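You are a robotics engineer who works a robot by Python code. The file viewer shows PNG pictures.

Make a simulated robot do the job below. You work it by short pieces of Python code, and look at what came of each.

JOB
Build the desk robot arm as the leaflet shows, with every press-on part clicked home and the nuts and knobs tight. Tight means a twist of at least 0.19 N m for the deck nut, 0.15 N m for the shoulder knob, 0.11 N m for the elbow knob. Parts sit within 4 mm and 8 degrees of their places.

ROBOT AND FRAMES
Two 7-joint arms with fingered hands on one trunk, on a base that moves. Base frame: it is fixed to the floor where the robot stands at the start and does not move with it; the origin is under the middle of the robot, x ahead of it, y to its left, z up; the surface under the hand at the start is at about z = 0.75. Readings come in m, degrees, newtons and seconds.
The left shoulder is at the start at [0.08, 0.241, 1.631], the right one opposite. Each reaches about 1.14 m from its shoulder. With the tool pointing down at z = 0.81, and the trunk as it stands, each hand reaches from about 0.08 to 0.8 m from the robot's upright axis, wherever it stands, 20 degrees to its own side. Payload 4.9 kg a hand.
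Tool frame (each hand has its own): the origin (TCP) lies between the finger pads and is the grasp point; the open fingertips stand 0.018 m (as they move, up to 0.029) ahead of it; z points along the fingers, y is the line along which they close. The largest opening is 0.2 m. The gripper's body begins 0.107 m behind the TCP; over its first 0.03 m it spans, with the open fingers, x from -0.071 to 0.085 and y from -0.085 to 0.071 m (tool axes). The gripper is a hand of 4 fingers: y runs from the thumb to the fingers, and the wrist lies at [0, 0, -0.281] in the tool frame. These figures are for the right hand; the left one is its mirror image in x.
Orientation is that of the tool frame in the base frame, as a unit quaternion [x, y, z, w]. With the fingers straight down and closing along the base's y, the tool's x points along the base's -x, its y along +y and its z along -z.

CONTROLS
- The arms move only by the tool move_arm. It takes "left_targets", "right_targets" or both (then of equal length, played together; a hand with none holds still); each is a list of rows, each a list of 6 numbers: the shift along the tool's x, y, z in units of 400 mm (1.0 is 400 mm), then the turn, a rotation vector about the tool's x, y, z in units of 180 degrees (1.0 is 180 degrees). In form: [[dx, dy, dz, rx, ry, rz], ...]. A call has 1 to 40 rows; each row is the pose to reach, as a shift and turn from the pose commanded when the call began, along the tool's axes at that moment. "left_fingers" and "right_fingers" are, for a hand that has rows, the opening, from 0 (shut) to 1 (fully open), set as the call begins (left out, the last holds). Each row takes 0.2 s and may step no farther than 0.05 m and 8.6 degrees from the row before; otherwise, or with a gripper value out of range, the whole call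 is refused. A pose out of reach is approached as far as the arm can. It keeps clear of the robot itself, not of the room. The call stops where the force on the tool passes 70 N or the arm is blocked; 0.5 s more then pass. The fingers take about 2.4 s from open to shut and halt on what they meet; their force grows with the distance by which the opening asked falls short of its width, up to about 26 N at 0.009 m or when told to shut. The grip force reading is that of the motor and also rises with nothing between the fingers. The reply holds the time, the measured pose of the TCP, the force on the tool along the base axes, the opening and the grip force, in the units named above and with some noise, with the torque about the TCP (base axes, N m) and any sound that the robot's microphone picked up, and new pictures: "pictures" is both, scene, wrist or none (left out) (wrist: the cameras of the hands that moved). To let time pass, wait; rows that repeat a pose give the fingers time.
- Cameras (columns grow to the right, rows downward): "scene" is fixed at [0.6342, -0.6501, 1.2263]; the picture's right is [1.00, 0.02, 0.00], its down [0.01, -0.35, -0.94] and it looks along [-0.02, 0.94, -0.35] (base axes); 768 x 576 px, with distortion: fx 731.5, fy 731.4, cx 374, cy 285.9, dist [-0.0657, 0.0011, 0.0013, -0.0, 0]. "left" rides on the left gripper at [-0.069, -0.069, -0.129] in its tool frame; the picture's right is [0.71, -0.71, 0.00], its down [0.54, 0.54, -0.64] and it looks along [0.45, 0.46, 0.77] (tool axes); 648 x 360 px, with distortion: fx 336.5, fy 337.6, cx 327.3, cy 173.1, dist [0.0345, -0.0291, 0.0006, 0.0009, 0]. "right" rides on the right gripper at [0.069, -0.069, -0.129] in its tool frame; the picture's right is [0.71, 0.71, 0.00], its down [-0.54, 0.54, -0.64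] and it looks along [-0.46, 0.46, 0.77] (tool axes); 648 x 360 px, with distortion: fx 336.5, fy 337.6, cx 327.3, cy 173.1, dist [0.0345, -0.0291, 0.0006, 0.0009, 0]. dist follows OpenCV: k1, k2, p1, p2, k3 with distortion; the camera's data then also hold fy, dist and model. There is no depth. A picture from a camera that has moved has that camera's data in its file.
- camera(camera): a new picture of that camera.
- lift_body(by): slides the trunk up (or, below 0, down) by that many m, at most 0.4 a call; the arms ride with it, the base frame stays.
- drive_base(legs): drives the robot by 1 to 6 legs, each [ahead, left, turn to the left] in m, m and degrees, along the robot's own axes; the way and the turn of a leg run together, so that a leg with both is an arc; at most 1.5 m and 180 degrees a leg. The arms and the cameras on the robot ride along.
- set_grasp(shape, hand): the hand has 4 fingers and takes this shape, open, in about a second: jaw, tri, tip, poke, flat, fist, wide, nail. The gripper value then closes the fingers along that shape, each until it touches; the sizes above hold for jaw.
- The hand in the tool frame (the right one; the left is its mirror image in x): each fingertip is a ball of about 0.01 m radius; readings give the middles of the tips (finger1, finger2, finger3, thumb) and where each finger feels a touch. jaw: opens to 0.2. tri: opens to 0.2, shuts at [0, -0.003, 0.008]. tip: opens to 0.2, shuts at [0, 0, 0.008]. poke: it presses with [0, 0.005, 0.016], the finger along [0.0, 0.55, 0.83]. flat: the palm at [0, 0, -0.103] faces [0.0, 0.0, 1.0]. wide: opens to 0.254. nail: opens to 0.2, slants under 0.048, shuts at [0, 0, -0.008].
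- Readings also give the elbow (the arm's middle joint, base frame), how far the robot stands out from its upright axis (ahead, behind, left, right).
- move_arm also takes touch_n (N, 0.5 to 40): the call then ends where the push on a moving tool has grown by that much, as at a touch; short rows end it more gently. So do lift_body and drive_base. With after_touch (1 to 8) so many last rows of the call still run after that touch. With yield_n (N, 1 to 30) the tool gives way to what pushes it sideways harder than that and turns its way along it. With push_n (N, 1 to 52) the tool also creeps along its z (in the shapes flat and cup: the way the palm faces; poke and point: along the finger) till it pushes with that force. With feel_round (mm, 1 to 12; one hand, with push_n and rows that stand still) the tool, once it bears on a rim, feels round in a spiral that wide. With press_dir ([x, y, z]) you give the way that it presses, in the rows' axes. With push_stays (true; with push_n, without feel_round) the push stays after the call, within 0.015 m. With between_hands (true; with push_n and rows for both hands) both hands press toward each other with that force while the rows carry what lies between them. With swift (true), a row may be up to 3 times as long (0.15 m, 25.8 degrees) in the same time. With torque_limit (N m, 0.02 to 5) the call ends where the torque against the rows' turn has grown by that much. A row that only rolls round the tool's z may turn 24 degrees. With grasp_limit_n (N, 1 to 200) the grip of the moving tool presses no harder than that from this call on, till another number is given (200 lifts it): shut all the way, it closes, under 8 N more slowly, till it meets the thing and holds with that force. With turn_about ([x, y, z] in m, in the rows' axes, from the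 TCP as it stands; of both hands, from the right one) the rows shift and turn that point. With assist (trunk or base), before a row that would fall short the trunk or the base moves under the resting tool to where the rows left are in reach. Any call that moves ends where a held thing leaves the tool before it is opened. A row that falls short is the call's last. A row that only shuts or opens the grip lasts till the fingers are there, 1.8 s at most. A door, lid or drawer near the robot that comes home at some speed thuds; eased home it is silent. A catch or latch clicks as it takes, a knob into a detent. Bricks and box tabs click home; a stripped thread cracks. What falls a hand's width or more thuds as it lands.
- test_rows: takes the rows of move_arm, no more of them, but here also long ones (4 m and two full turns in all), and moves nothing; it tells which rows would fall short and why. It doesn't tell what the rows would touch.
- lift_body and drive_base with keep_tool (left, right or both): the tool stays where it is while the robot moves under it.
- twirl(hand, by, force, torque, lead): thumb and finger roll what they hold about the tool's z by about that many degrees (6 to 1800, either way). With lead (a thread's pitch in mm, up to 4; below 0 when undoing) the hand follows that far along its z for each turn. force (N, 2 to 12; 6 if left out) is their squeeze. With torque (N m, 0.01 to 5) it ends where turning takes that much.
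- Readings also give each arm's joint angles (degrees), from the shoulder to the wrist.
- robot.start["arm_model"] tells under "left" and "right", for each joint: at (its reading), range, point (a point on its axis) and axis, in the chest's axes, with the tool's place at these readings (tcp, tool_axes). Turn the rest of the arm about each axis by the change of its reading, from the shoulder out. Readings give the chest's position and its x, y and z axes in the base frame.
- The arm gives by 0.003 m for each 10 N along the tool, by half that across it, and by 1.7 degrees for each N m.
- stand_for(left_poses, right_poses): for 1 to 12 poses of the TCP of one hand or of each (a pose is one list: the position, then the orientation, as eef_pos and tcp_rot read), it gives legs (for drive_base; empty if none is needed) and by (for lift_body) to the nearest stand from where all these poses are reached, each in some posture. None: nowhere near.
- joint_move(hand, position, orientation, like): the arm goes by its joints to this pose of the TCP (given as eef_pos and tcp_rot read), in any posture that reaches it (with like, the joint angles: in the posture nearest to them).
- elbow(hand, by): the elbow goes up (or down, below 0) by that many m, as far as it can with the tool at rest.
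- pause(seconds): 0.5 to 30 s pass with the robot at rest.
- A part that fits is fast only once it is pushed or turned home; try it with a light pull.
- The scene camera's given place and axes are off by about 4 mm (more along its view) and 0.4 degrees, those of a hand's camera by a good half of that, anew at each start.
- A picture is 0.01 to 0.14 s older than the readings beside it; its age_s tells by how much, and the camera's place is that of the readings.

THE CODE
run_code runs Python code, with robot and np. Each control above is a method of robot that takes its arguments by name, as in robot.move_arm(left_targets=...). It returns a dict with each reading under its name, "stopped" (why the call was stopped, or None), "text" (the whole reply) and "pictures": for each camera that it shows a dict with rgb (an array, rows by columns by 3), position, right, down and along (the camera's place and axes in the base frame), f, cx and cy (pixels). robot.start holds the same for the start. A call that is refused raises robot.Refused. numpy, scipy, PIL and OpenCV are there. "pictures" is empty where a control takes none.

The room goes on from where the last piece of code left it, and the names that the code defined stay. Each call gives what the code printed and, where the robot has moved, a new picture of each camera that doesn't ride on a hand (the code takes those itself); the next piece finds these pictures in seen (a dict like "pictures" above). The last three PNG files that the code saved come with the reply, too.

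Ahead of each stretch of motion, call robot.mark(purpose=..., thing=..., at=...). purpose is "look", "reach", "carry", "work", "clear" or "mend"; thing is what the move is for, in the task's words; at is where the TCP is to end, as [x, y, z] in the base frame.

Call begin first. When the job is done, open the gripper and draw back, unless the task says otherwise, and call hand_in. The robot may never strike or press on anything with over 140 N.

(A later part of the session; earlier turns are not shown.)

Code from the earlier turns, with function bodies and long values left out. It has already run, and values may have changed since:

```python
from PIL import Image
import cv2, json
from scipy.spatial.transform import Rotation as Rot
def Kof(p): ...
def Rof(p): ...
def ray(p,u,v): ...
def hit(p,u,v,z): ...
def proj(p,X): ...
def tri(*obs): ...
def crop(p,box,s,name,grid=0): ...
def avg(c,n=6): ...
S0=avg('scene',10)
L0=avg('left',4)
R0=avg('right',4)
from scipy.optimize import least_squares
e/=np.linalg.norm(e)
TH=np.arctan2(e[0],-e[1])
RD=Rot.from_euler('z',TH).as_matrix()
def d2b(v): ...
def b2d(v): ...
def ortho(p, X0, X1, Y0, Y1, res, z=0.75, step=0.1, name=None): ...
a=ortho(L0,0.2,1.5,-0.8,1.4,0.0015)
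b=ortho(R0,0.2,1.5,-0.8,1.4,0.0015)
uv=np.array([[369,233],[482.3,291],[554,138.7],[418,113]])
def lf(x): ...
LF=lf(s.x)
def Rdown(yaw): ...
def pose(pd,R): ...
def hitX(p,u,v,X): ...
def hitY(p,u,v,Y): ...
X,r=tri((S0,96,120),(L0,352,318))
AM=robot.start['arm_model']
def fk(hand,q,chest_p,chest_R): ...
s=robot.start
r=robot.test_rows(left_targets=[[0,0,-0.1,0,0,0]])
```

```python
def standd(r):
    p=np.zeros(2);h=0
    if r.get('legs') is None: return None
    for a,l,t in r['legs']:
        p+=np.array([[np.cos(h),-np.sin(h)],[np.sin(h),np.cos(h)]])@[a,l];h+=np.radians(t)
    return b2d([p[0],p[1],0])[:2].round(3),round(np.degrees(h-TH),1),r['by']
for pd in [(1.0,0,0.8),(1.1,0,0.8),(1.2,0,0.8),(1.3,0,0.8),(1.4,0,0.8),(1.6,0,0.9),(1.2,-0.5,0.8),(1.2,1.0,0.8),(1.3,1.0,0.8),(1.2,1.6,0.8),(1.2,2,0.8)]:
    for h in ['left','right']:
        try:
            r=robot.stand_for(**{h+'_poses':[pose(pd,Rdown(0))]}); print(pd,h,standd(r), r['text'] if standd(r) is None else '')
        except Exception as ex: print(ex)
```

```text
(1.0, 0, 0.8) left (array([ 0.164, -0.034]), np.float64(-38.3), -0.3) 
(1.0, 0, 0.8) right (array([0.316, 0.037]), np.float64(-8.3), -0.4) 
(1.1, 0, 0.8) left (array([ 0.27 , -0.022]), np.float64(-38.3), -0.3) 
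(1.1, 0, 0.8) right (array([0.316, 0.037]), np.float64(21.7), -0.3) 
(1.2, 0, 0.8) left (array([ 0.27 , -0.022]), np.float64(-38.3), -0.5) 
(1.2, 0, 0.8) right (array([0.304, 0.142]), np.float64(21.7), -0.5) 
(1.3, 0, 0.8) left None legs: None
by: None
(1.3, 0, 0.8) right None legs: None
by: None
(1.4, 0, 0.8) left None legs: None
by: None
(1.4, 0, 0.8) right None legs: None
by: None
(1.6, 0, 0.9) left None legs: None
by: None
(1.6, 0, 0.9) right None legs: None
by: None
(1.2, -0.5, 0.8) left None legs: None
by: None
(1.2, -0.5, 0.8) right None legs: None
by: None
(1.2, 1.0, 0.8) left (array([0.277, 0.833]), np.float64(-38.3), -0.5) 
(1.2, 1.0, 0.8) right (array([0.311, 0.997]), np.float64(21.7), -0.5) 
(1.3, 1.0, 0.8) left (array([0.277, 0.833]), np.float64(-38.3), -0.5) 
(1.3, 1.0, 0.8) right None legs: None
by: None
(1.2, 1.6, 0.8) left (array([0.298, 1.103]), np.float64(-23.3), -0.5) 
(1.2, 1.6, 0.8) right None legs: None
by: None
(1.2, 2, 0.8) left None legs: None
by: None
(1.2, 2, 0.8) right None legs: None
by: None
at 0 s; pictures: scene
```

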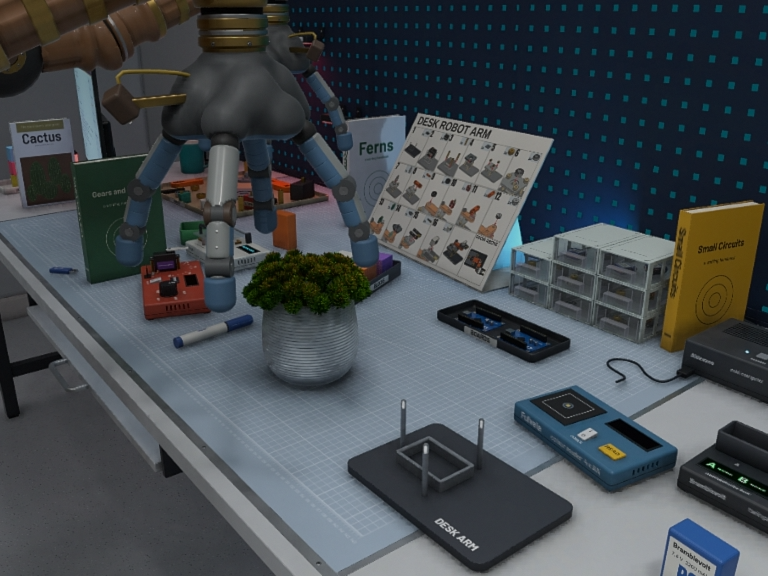

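```python
from scipy.spatial.transform import Slerp
ST=dict(robot.start)
RDr=Rot.from_matrix(RD)
def upd(r):
    for k,v in r.items():
        if k not in('pictures',): ST[k]=v
    return r
def cur(h):  # measured pose in the desk frame
    return b2d(ST[h+'_eef_pos']),RDr.inv()*Rot.from_quat(ST[h+'_tcp_rot'])
def DN(yaw=0): return Rot.from_euler('z',yaw,degrees=True)*Rot.from_quat([0,1,0,0])
def yawof(R):
    y=R.apply([0,1,0]);return np.degrees(np.arctan2(y[1],y[0]))-90
def tiltof(R):
    z=R.apply([0,0,1]);return np.degrees(np.arccos(np.clip(-z[2],-1,1)))
def dense(p0,R0,wps,blend):
    ps=[np.array(p0,float)]+[np.array(w[0],float) for w in wps];Rs=[R0]+[w[1] for w in wps]
    return ps,Rs
def plan(p0,R0,wps,v=0.045,w=7.5,blend=0.04,n=None,ease=True):
    ps,Rs=dense(p0,R0,wps,blend)
    L=[max(np.linalg.norm(ps[i+1]-ps[i])/v,np.degrees((Rs[i].inv()*Rs[i+1]).magnitude())/w,1e-3) for i in range(len(ps)-1)]
    T=np.r_[0,np.cumsum(L)];sl=Slerp(T,Rot.concatenate(Rs));PS=np.array(ps)
    def pos(t):
        return np.array([np.interp(t,T,PS[:,k]) for k in range(3)])
    def posb(t):
        for i in range(1,len(ps)-1):
            a=min(0.5*L[i-1],blend/max(np.linalg.norm(ps[i]-ps[i-1])/L[i-1],1e-6));b=min(0.5*L[i],blend/max(np.linalg.norm(ps[i+1]-ps[i])/L[i],1e-6));a=b=min(a,b)
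            if T[i]-a<t<T[i]+b:
                s=(t-T[i]+a)/(a+b);return (1-s)**2*pos(T[i]-a)+2*s*(1-s)*ps[i]+s*s*pos(T[i]+b)
        return pos(t)
    tot=T[-1]
    if n is None: n=int(np.ceil(tot))+(2 if ease and tot>1.5 else 0)
    n=max(n,1)
    wts=np.ones(n)
    if ease and n>=4: wts[0]=.4;wts[1]=.8;wts[-1]=.3;wts[-2]=.7
    ts=np.cumsum(wts)/wts.sum()*tot;ts[-1]=tot
    return [(posb(t),sl([min(t,tot)])[0]) for t in ts]
def torows(p0,R0,poses):
    return [[float(x) for x in np.r_[R0.inv().apply(p-p0)/0.4,(R0.inv()*R).as_rotvec()/np.pi]] for p,R in poses]
def mkrows(d,**pk):
    pl={h:plan(*cur(h),w,**pk) for h,w in d.items()}
    n=max(len(x) for x in pl.values())
    pk=dict(pk);pk['n']=n
    return {h+'_targets':torows(*cur(h),plan(*cur(h),w,**pk)) for h,w in d.items()}
def show(r=None,hs=('left','right')):
    if r is not None:
        if r.get('stopped'): print('STOPPED:',r['stopped'])
        known=('t','stopped','text','pictures','trunk travel left (down, up)','robot x, y, heading','stands out','chest position','chest axes')
        for k,v in r.items():
            if k not in known and not k.startswith(('left_','right_')): print('  *',k,':',v)
            elif k.startswith(('left_','right_')) and k.split('_',1)[1] not in('eef_pos','tcp_rot','force','moment','opening','grip_force','shape','fingertips','joint angles','elbow'): print('  *',k,':',v)
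    for h in hs:
        p,R=cur(h)
        print(h[0].upper(),'t%.1f'%ST['t'],'p',p.round(4),'yaw %.1f tilt %.1f'%(yawof(R),tiltof(R)),'F',b2d(ST[h+'_force']).round(1),'M',b2d(ST[h+'_moment']).round(2),'op',ST[h+'_opening'],'g',ST[h+'_grip_force'],'el',b2d(ST[h+'_elbow']).round(2),'q',np.round(ST[h+'_joint angles']).astype(int))
def based():
    x,y,h=ST['robot x, y, heading'];return np.r_[b2d([x,y,0])[:2],h-np.degrees(TH)]
def go(left=None,right=None,test=False,v=0.045,w=7.5,blend=0.04,hold=0,ease=True,quiet=False,**kw):
    d={h:x for h,x in(('left',left),('right',right)) if x is not None}
    rows=mkrows(d,v=v,w=w,blend=blend,ease=ease)
    for k in rows: rows[k]=rows[k]+[rows[k][-1]]*hold
    if test:
        r=robot.test_rows(**rows);print(len(list(rows.values())[0]),r['text'].split('\n')[0] if 'every row' in r['text'] else r['text']);return r
    r=upd(robot.move_arm(**rows,**kw))
    if not quiet: show(r,tuple(d))
    return r
def mark(purpose,thing,pd): robot.mark(purpose=purpose,thing=thing,at=[float(x) for x in d2b(pd)])
CAM={'left':np.array([-0.069,-0.069,-0.129]),'right':np.array([0.069,-0.069,-0.129])}
CR={}
for h,p in(('left',L0),('right',R0)):
    Rt=Rot.from_quat(robot.start[h+'_tcp_rot']);CR[h]=Rt.inv().apply(Rof(p));print(CR[h],Rt.inv().apply(p['position']-np.array(robot.start[h+'_eef_pos'])))
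def campose(h,campos,az,pitch):
    # tool pose whose camera is at campos, looks at azimuth az (desk), pitch deg from straight down
    a0=DN(0).apply(CR[h][2]);az0=np.degrees(np.arctan2(a0[1],a0[0]));p0=np.degrees(np.arccos(-a0[2]))
    R=DN(az-az0);ax=np.array([np.sin(np.radians(az)),-np.cos(np.radians(az)),0])
    R=Rot.from_rotvec(ax*np.radians(pitch-p0))*R
    return np.array(campos)-R.apply(CAM[h]),R
def snap(h,name=None,n=4,s=2,flip=False):
    p=avg(h,n)
    if h!='scene': p['tcp']=cur(h)
    if name:
        im=cv2.resize(p['rgb'],None,fx=s,fy=s,interpolation=cv2.INTER_CUBIC)
        if flip: im=im[::-1,::-1]
        Image.fromarray(np.ascontiguousarray(im)).save(name)
    return p
W1=campose('left',(0.70,0.16,1.19),60,62)
W2=campose('left',(0.835,0.228,1.035),-7.7,62)
print(W1[0],yawof(W1[1]),tiltof(W1[1]),W2[0],yawof(W2[1]));show()
go(left=[W1,W2],test=True)
W3=campose('right',(0.30,-0.38,1.2),135,35);print(W3[0],yawof(W3[1]),tiltof(W3[1]))
print(robot.camera(camera='left')['text'])
```

```text
[[ 0.7068 -0.7075  0.0008]
 [ 0.5423  0.541  -0.6428]
 [ 0.4544  0.4547  0.766 ]] [-0.068  -0.0698 -0.1297]
[[ 0.7092  0.705   0.0007]
 [-0.5389  0.5429 -0.6441]
 [-0.4543  0.4564  0.765 ]] [ 0.0685 -0.0697 -0.1291]
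[0.7694 0.2802 1.1069] -77.14018493280443 21.99624686868089 [0.9725 0.2094 0.9519] -144.84018493280445
L t0.0 p [0.6789 0.1371 1.0335] yaw -38.3 tilt 0.2 F [ 0.5  0.1 -0.3] M [-0.01 -0.   -0.01] op 0.1998 g 0.1 el [0.28 0.14 1.19] q [  31    3    7  110    0 -114   51]
R t0.0 p [ 0.3921 -0.3054  1.0177] yaw -38.5 tilt 0.2 F [-0.3 -0.  -0.8] M [-0.02  0.03 -0.02] op 0.2 g 0.2 el [-0.01 -0.25  1.19] q [ -23    5   -8  106    1 -111  -59]
17 every row is in reach
[ 0.2395 -0.3192  1.0628] 89.98012946658861 5.094650342173086
taken
at 0 s; pictures: scene
```

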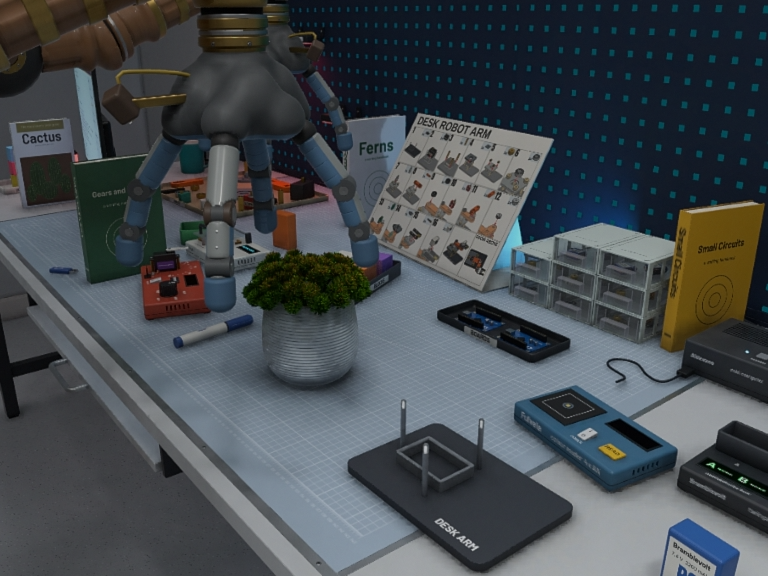

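```python
W1=campose('left',(0.74,0.24,1.2),62,62)
mark('look','the leaflet and the parts tray',W1[0])
r=go(left=[W1])
L1=snap('left','a.png',flip=True)
```

```text
* left joints allow a turn about the tool's z of : [180.0, -250.0]
L t2.9 p [0.8026 0.3663 1.1195] yaw -75.0 tilt 22.0 F [-0.1 -0.4 -0.3] M [-0.04  0.   -0.01] op 0.1998 g 0.0 el [0.38 0.17 1.22] q [  46   17    8  102  -19 -103   -5]
at 3 s; pictures: scene, a.png
```

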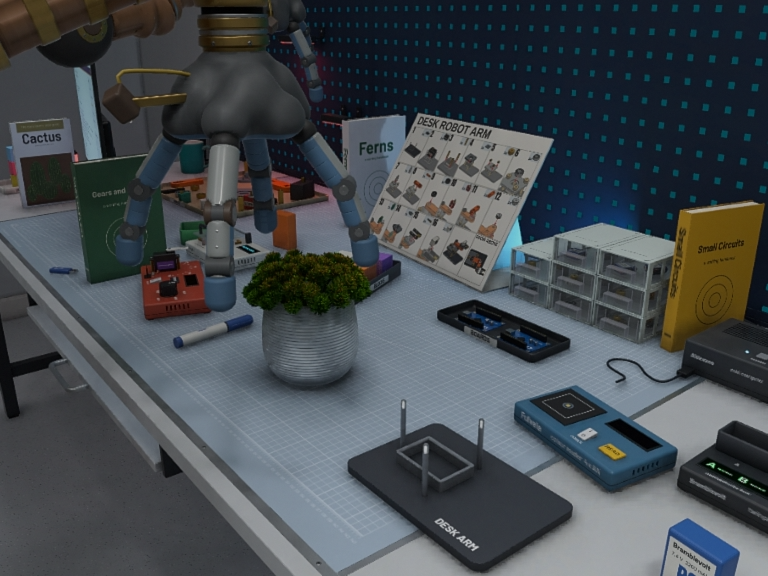

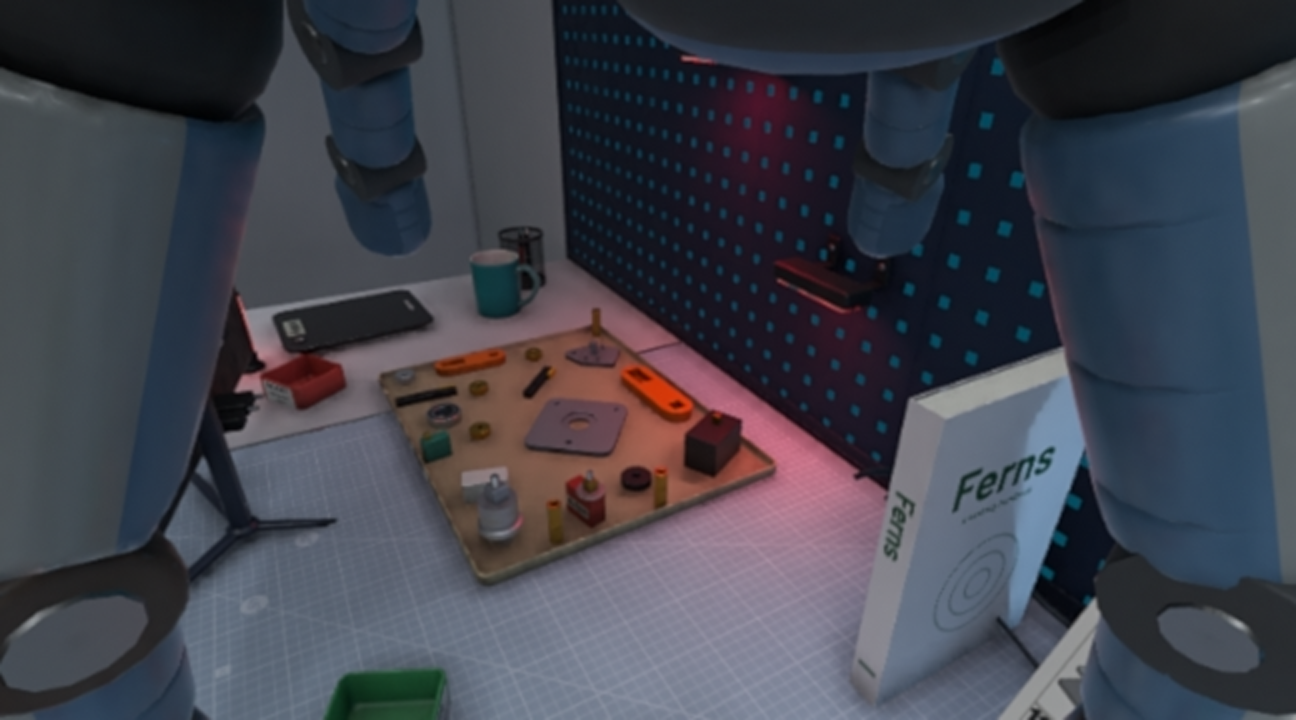

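```python
ortho(L1,0.7,1.3,0.6,1.3,0.0007,step=0.05,name='b.png')
W2=campose('left',(0.835,0.228,1.035),-7.7,62)
mark('look','the leaflet',W2[0])
r=go(left=[W2])
L2=snap('left','a.png',flip=True,n=10,s=2.5)
```

```text
* left joints allow a turn about the tool's z of : [120.0, -290.0]
L t5.8 p [0.973  0.2061 0.9495] yaw -144.9 tilt 22.1 F [-0.1  0.8 -1.5] M [-0.02 -0.05  0.  ] op 0.1998 g 0.1 el [0.45 0.17 1.25] q [ 46  27   0  63   6 -69 -61]
at 6 s; pictures: scene, b.png, a.png
```

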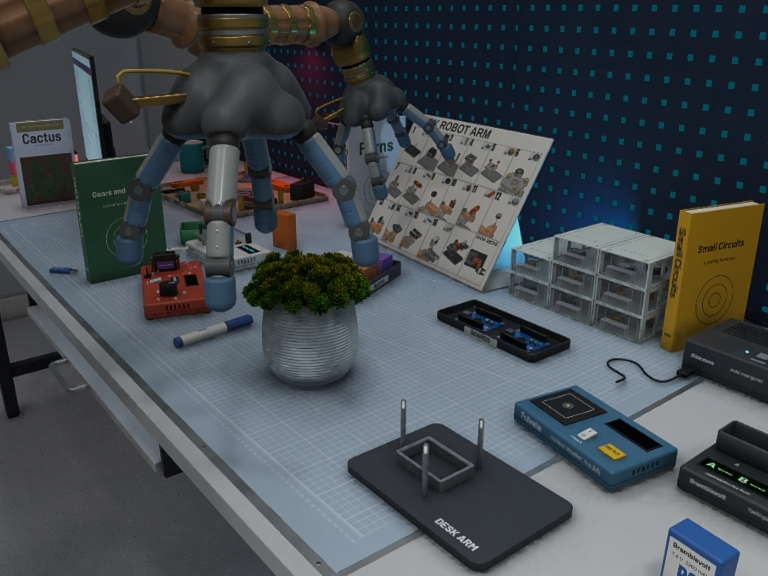

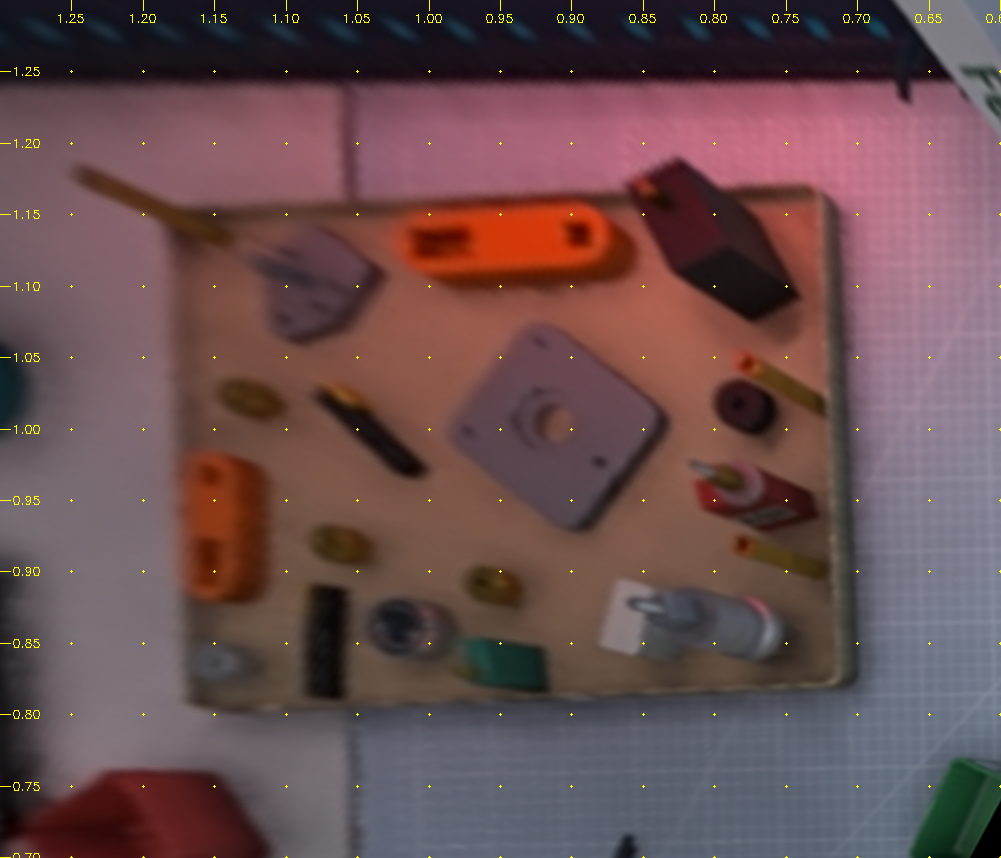

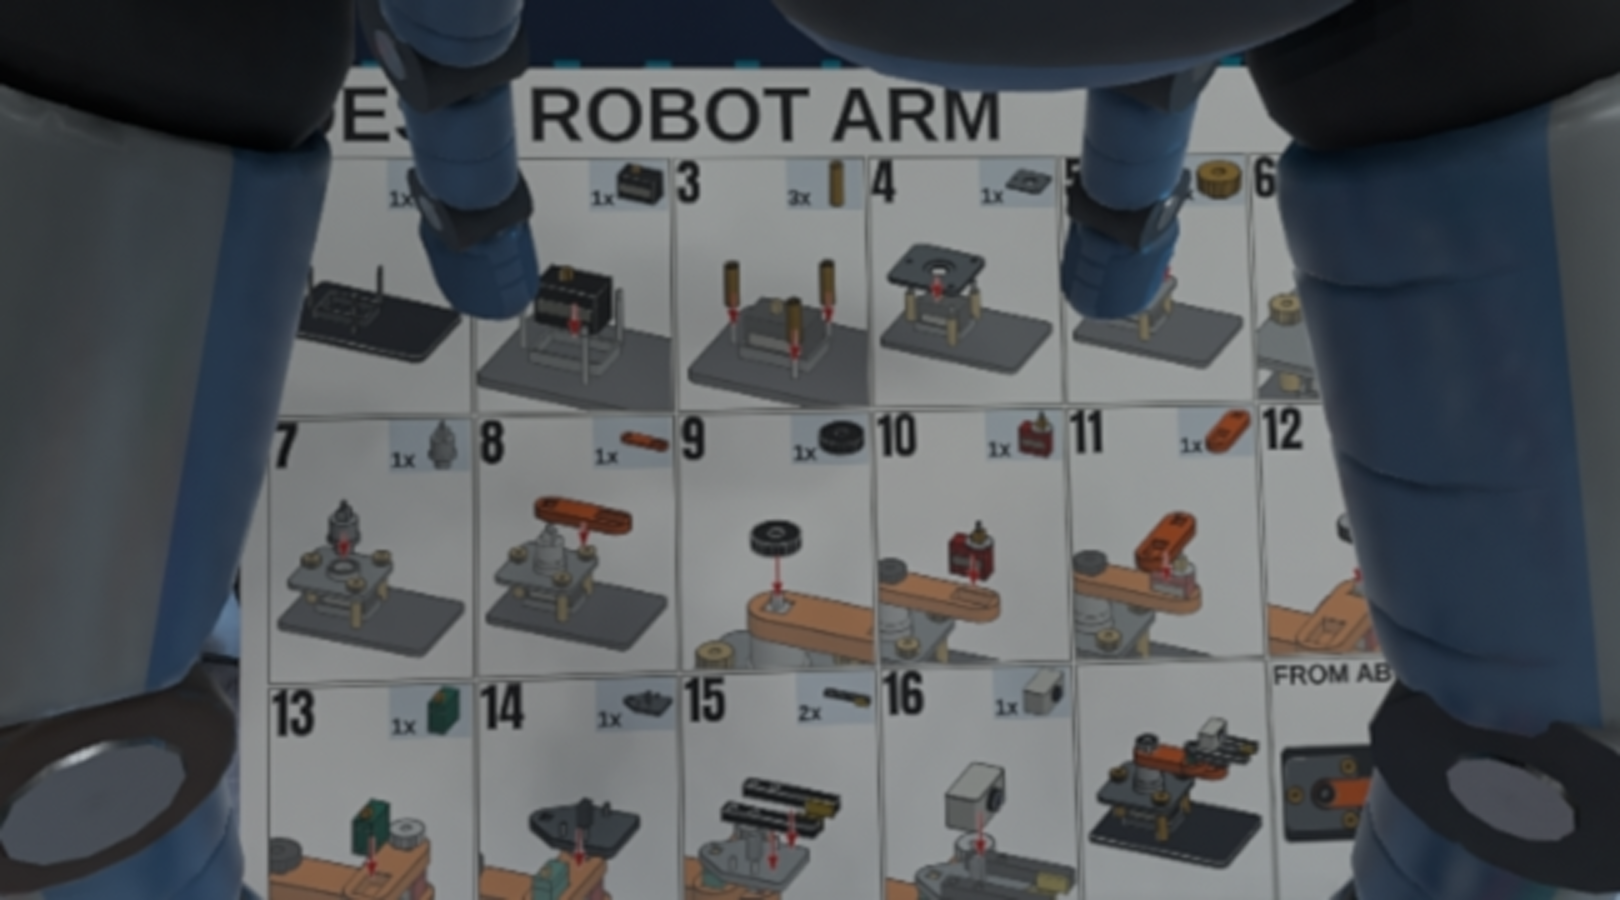

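```python
F=np.ascontiguousarray(L2['rgb'][::-1,::-1])
def enh(im,g=1.5,sh=1.0,sig=3):
    f=im.astype('f4');f=f+sh*(f-cv2.GaussianBlur(f,(0,0),sig));return np.clip(f*g,0,255).astype('u1')
def cropE(rgb,box,s,name,g=1.5,sh=1.0):
    x0,y0,x1,y1=box
    im=cv2.resize(np.ascontiguousarray(rgb[y0:y1,x0:x1]),None,fx=s,fy=s,interpolation=cv2.INTER_CUBIC)
    im=enh(im,g,sh,s*0.9);Image.fromarray(im).save(name)
cropE(F,(185,60,430,168),6,'a.png')
cropE(F,(105,160,350,275),6,'b.png')
cropE(F,(345,160,560,360),6,'c.png')
```

```text
at 6 s; pictures: a.png, b.png, c.png
```

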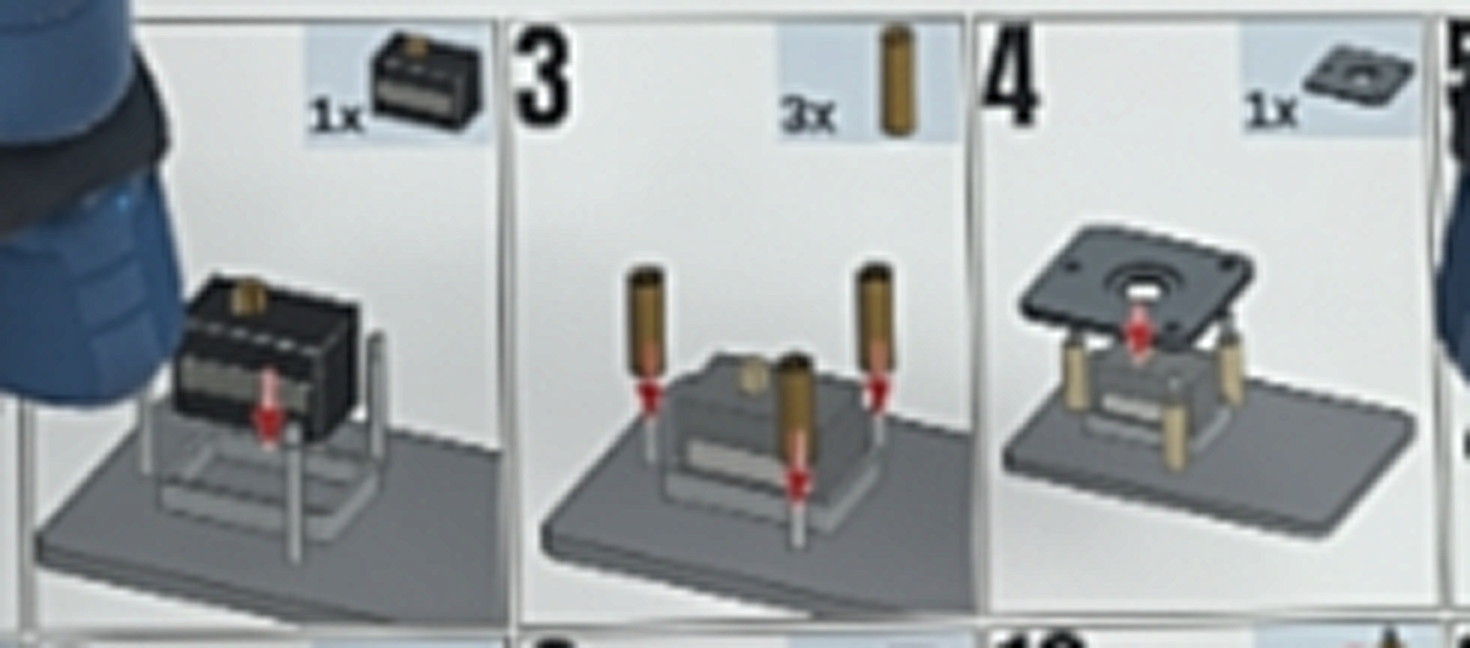

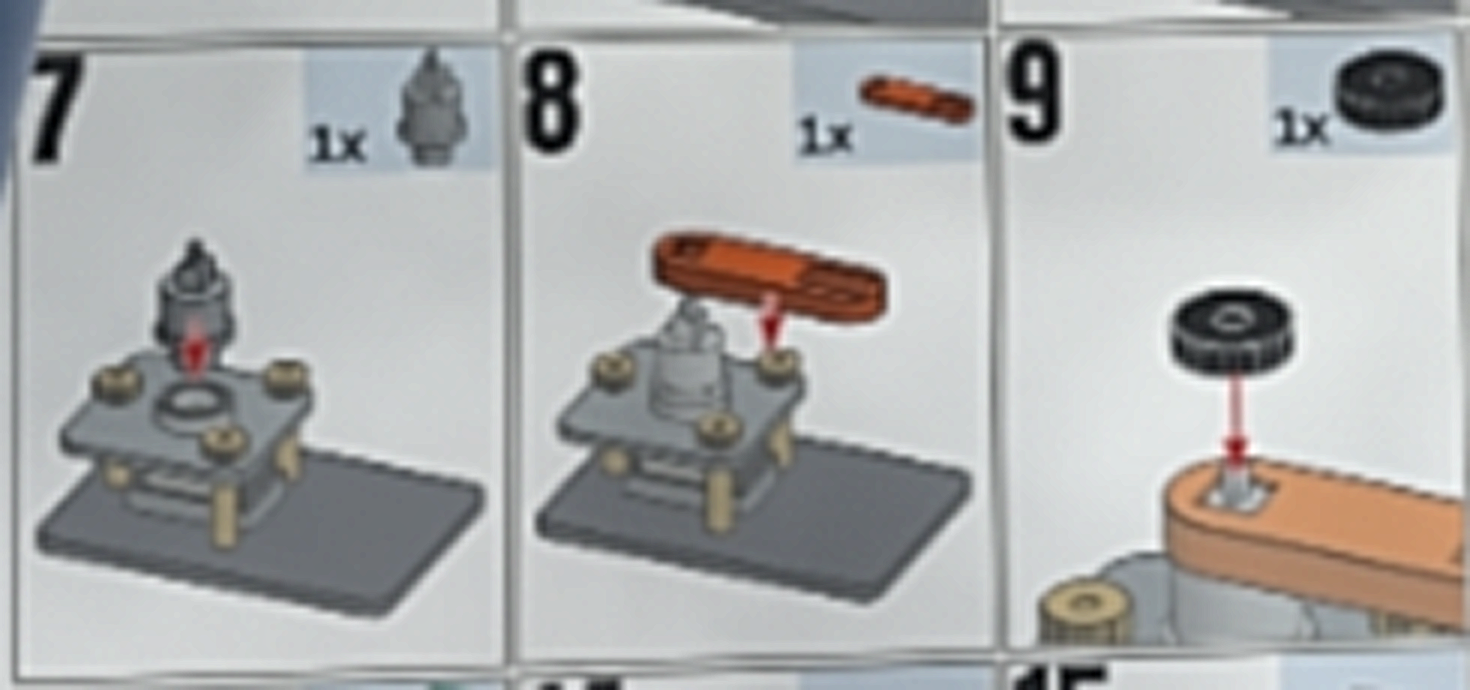

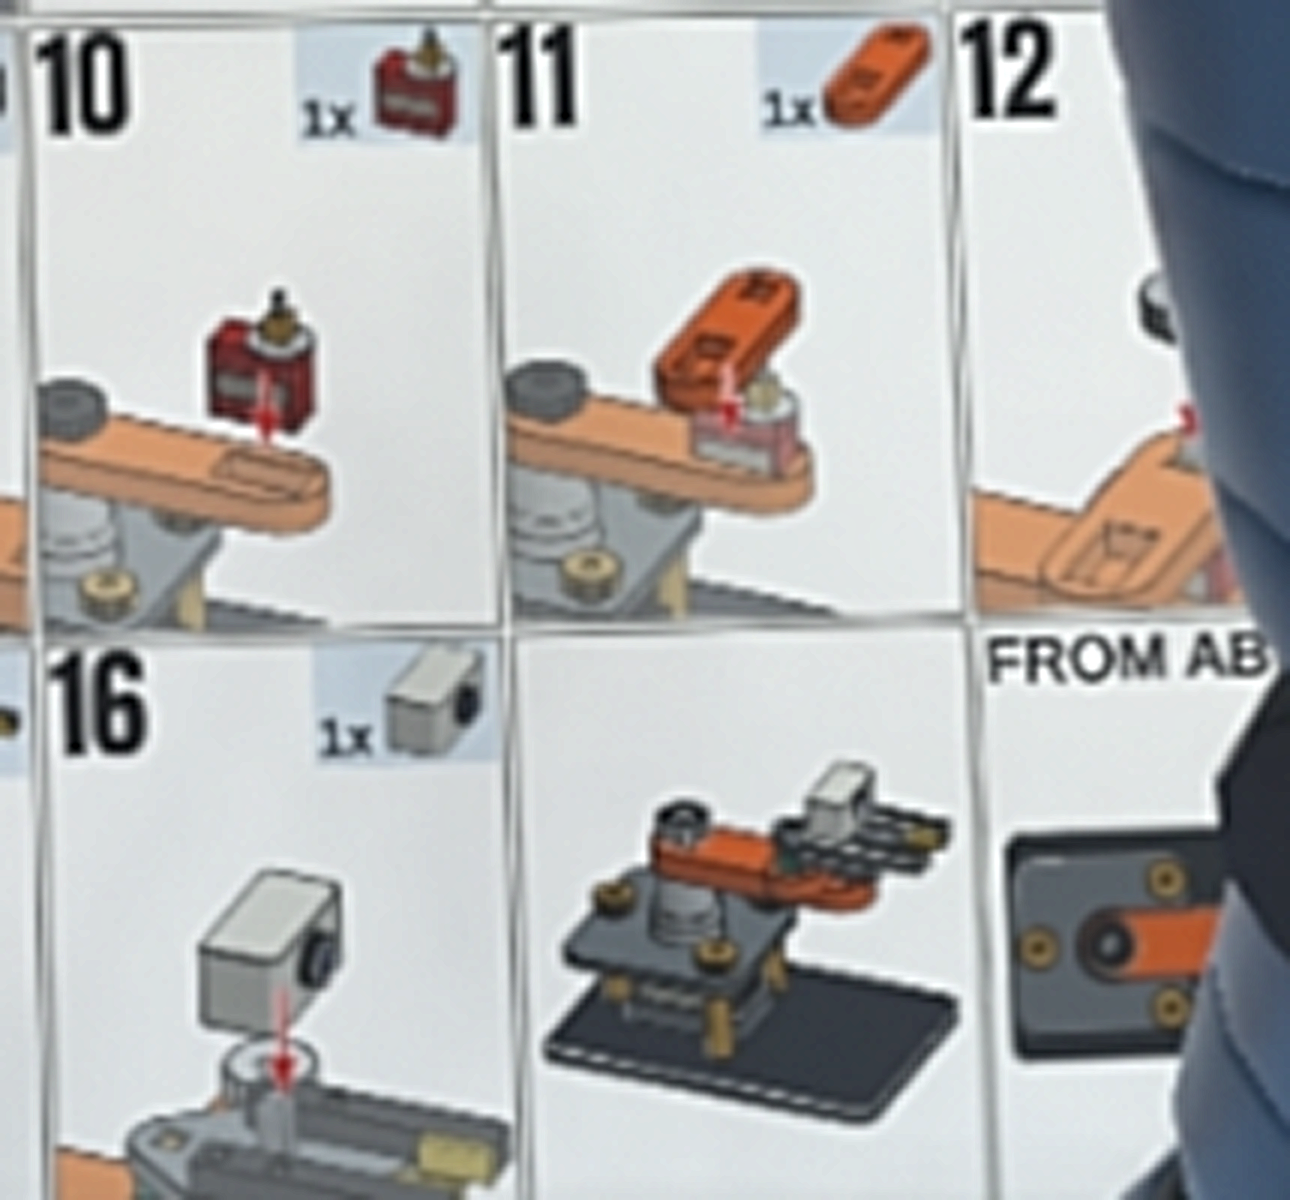

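```python
def uf(u,v,s): return 647-((u+.5)/s-.5),359-((v+.5)/s-.5)   # flipped, scaled picture -> raw pixel
# grid corners: (column line, row line) in L2 (2.5x flipped) and in the scene
obs=[((672,157),(355+568/6,100+203/6)),((866,155),(355+686/6,100+230/6)),((1060,153),(355+820/6,100+256/6)),((877,668),(355+474/6,100+703/6)),((1075,661),(355+593/6,100+748/6)),((1270,657),(355+730/6,100+800/6)),((681,676),(355+362/6,100+665/6))]
pts=[]
for a,b in obs:
    X,r=tri((L2,*uf(*a,2.5)),(S0,b[0]-.5,b[1]-.5));pts.append(b2d(X));print(b2d(X),r)
LFd=LF@RD;us=(LFd[1]-LFd[0])/np.linalg.norm(LFd[1]-LFd[0]);ut=(LFd[3]-LFd[0])/np.linalg.norm(LFd[3]-LFd[0]);un=np.cross(us,ut)
print(un,(np.array(pts)-LFd[0])@np.array([us,ut,un]).T)
def lview(s,t,d,pitch):
    az=-7.7;dirn=np.array([np.cos(np.radians(az))*np.sin(np.radians(pitch)),np.sin(np.radians(az))*np.sin(np.radians(pitch)),-np.cos(np.radians(pitch))])
    W=campose('left',LFd[0]+us*s+ut*t-dirn*d,az,pitch)
    tips=W[0]+W[1].apply(np.array(ST['left_fingertips']));print(W[0],'tips',tips.round(3).tolist(),'gap',((tips-LFd[0])@un).round(3))
    return W
V2=lview(0.365,0.135,0.255,70);V3=lview(0.16,0.115,0.255,70)
go(left=[V2,V3],test=True)
```

```text
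[1.1413 0.2283 0.9954] [0.0033 0.0033]
[1.1344 0.1625 0.9954] [0.0029 0.0029]
[1.1294 0.0953 0.9956] [0.0032 0.0032]
[1.0495 0.1697 0.8442] [0.0028 0.0028]
[1.0429 0.1033 0.8447] [0.0023 0.0023]
[1.0383 0.0356 0.8434] [0.0026 0.0026]
[1.055  0.2348 0.8434] [0.0027 0.0027]
[-0.8808  0.1188  0.4584] [[0.179  0.2607 0.0255]
 [0.2451 0.2616 0.0237]
 [0.3124 0.2637 0.0203]
 [0.2493 0.0882 0.0301]
 [0.316  0.0898 0.0282]
 [0.3837 0.0906 0.0237]
 [0.184  0.086  0.0327]]
[0.992  0.0608 0.8963] tips [[0.918, -0.008, 0.85], [1.052, -0.026, 0.928], [1.074, 0.129, 0.928], [0.94, 0.146, 0.851]] gap [0.127 0.043 0.042 0.127]
[1.0103 0.2652 0.8785] tips [[0.937, 0.196, 0.833], [1.07, 0.179, 0.91], [1.092, 0.333, 0.911], [0.958, 0.35, 0.833]] gap [0.127 0.043 0.042 0.127]
11 every row is in reach
at 6 s; pictures: scene
```

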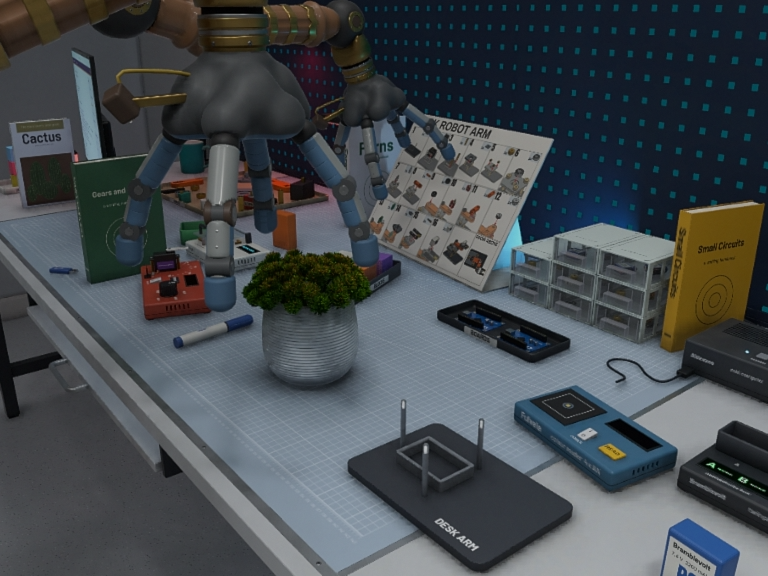

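```python
V2=lview(0.36,0.125,0.277,70)
mark('look','the leaflet, right columns',V2[0])
go(left=[V2])
L3=snap('left',None,n=10)
F=np.ascontiguousarray(L3['rgb'][::-1,::-1])
cropE(F,(100,0,550,360),3,'a.png')
cropE(F,(230,20,480,250),5,'b.png')
cropE(F,(130,220,480,360),4.5,'c.png')
```

```text
[0.9676 0.0691 0.8949] tips [[0.894, -0.0, 0.849], [1.028, -0.017, 0.927], [1.049, 0.137, 0.927], [0.916, 0.154, 0.849]] gap [0.149 0.065 0.064 0.149]
  * left joints allow a turn about the tool's z of : [220.0, -310.0]
L t7.4 p [0.9668 0.0705 0.8956] yaw -146.5 tilt 29.8 F [-1.   0.  -0.4] M [ 0.01 -0.02  0.01] op 0.1998 g 0.0 el [0.42 0.13 1.23] q [ 35  22  -3  61   2 -53 -48]
at 7 s; pictures: scene, a.png, b.png, c.png
```

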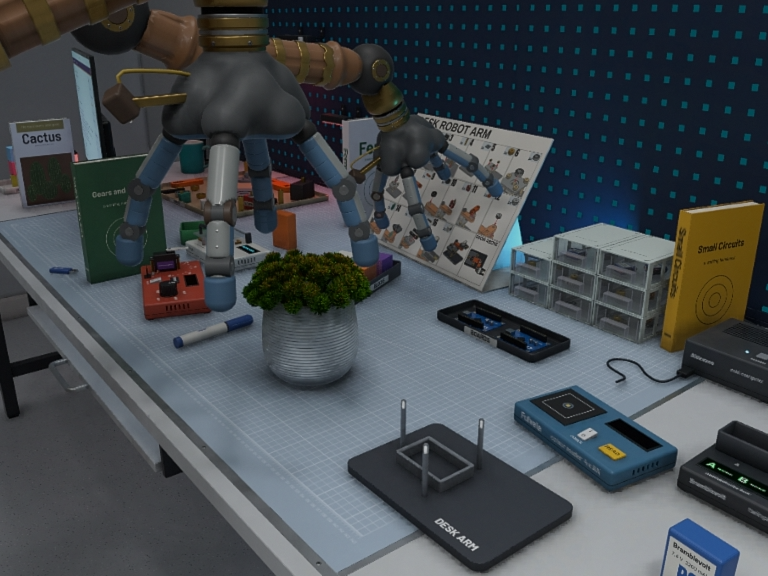

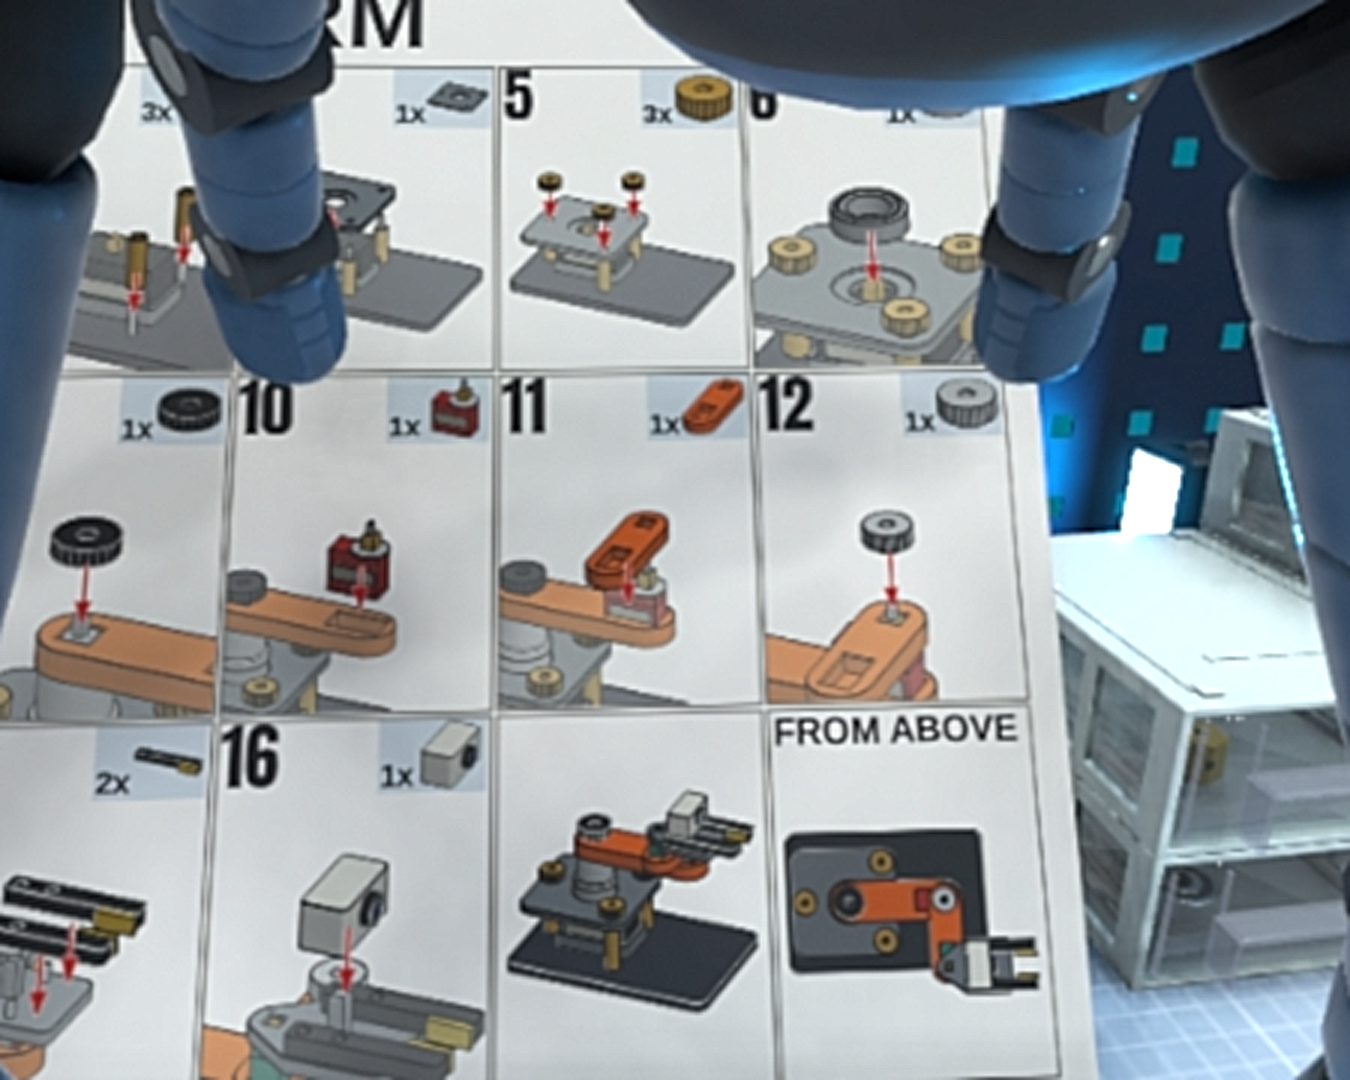

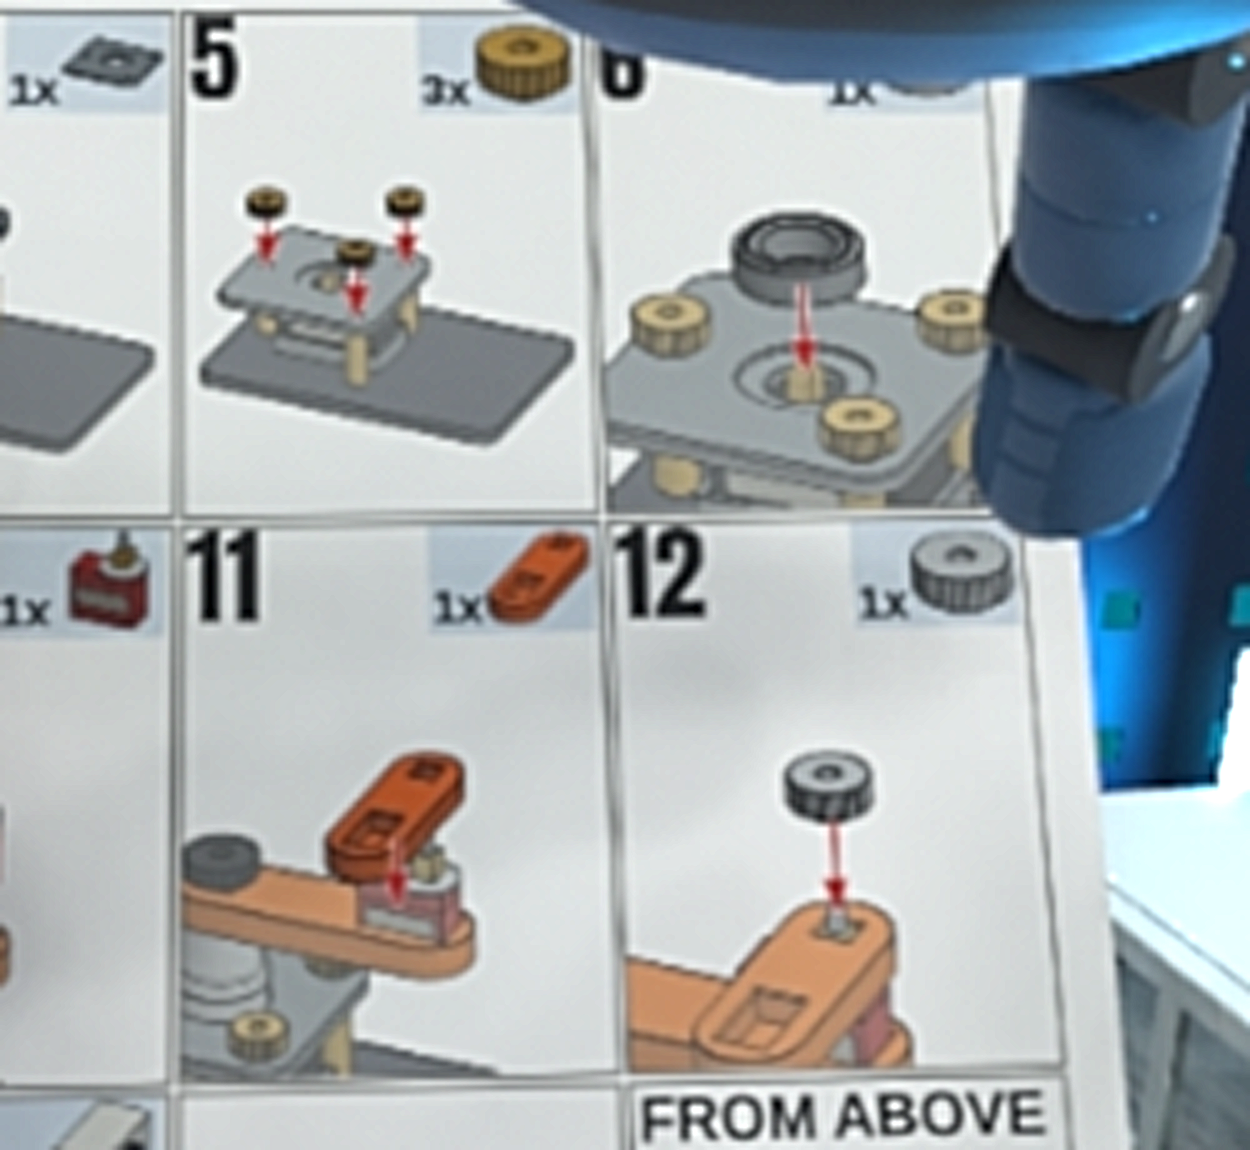

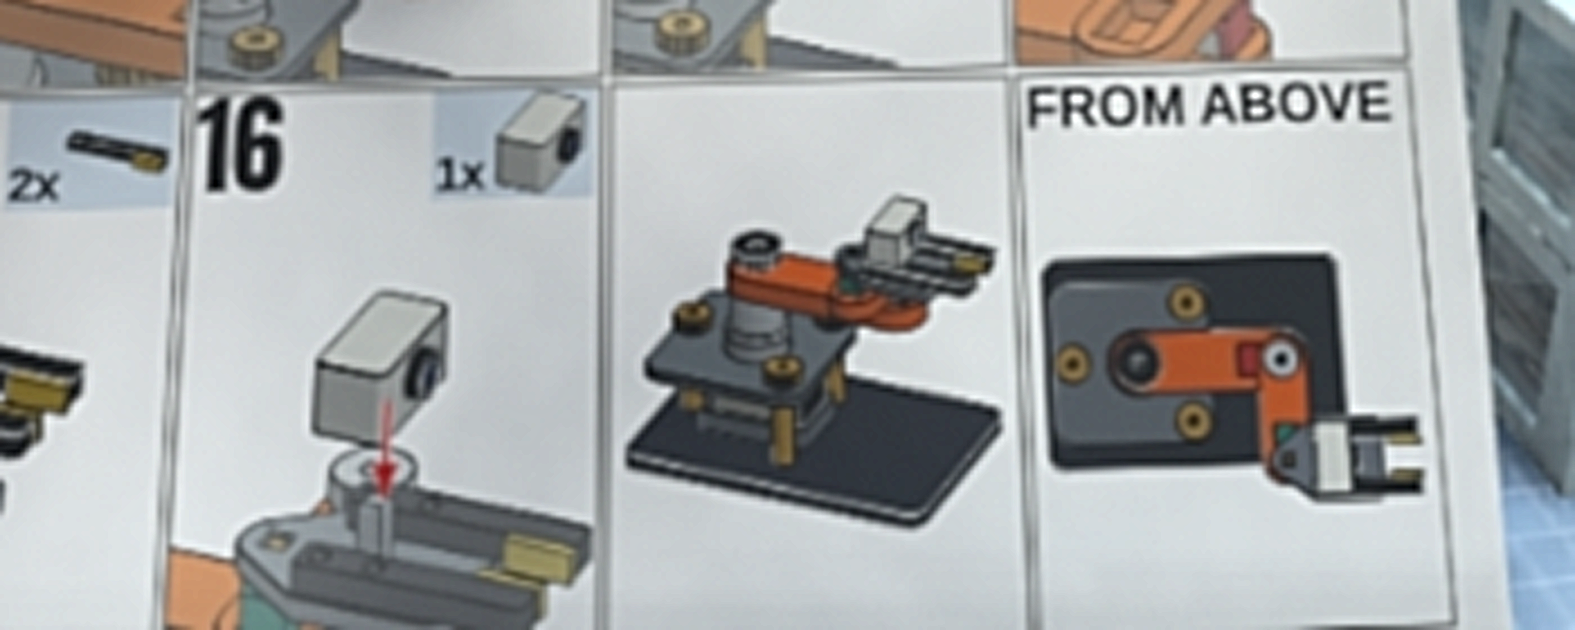

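```python
V3=lview(0.15,0.112,0.28,70)
mark('look','the leaflet, steps 13 to 15',V3[0])
go(left=[V3])
L4=snap('left',None,n=10)
F=np.ascontiguousarray(L4['rgb'][::-1,::-1])
cropE(F,(100,0,550,360),3,'a.png')
cropE(F,(130,205,460,360),5,'b.png')
```

```text
[0.987  0.2784 0.8844] tips [[0.913, 0.209, 0.839], [1.047, 0.192, 0.916], [1.069, 0.346, 0.917], [0.935, 0.364, 0.839]] gap [0.152 0.068 0.067 0.152]
  * left joints allow a turn about the tool's z of : [110.0, -310.0]
L t9.3 p [0.9901 0.2773 0.8838] yaw -147.3 tilt 30.2 F [0.4 0.7 1. ] M [-0.01 -0.    0.01] op 0.1998 g 0.0 el [0.46 0.21 1.26] q [ 53  30  -1  47  16 -50 -74]
at 9 s; pictures: scene, a.png, b.png
```

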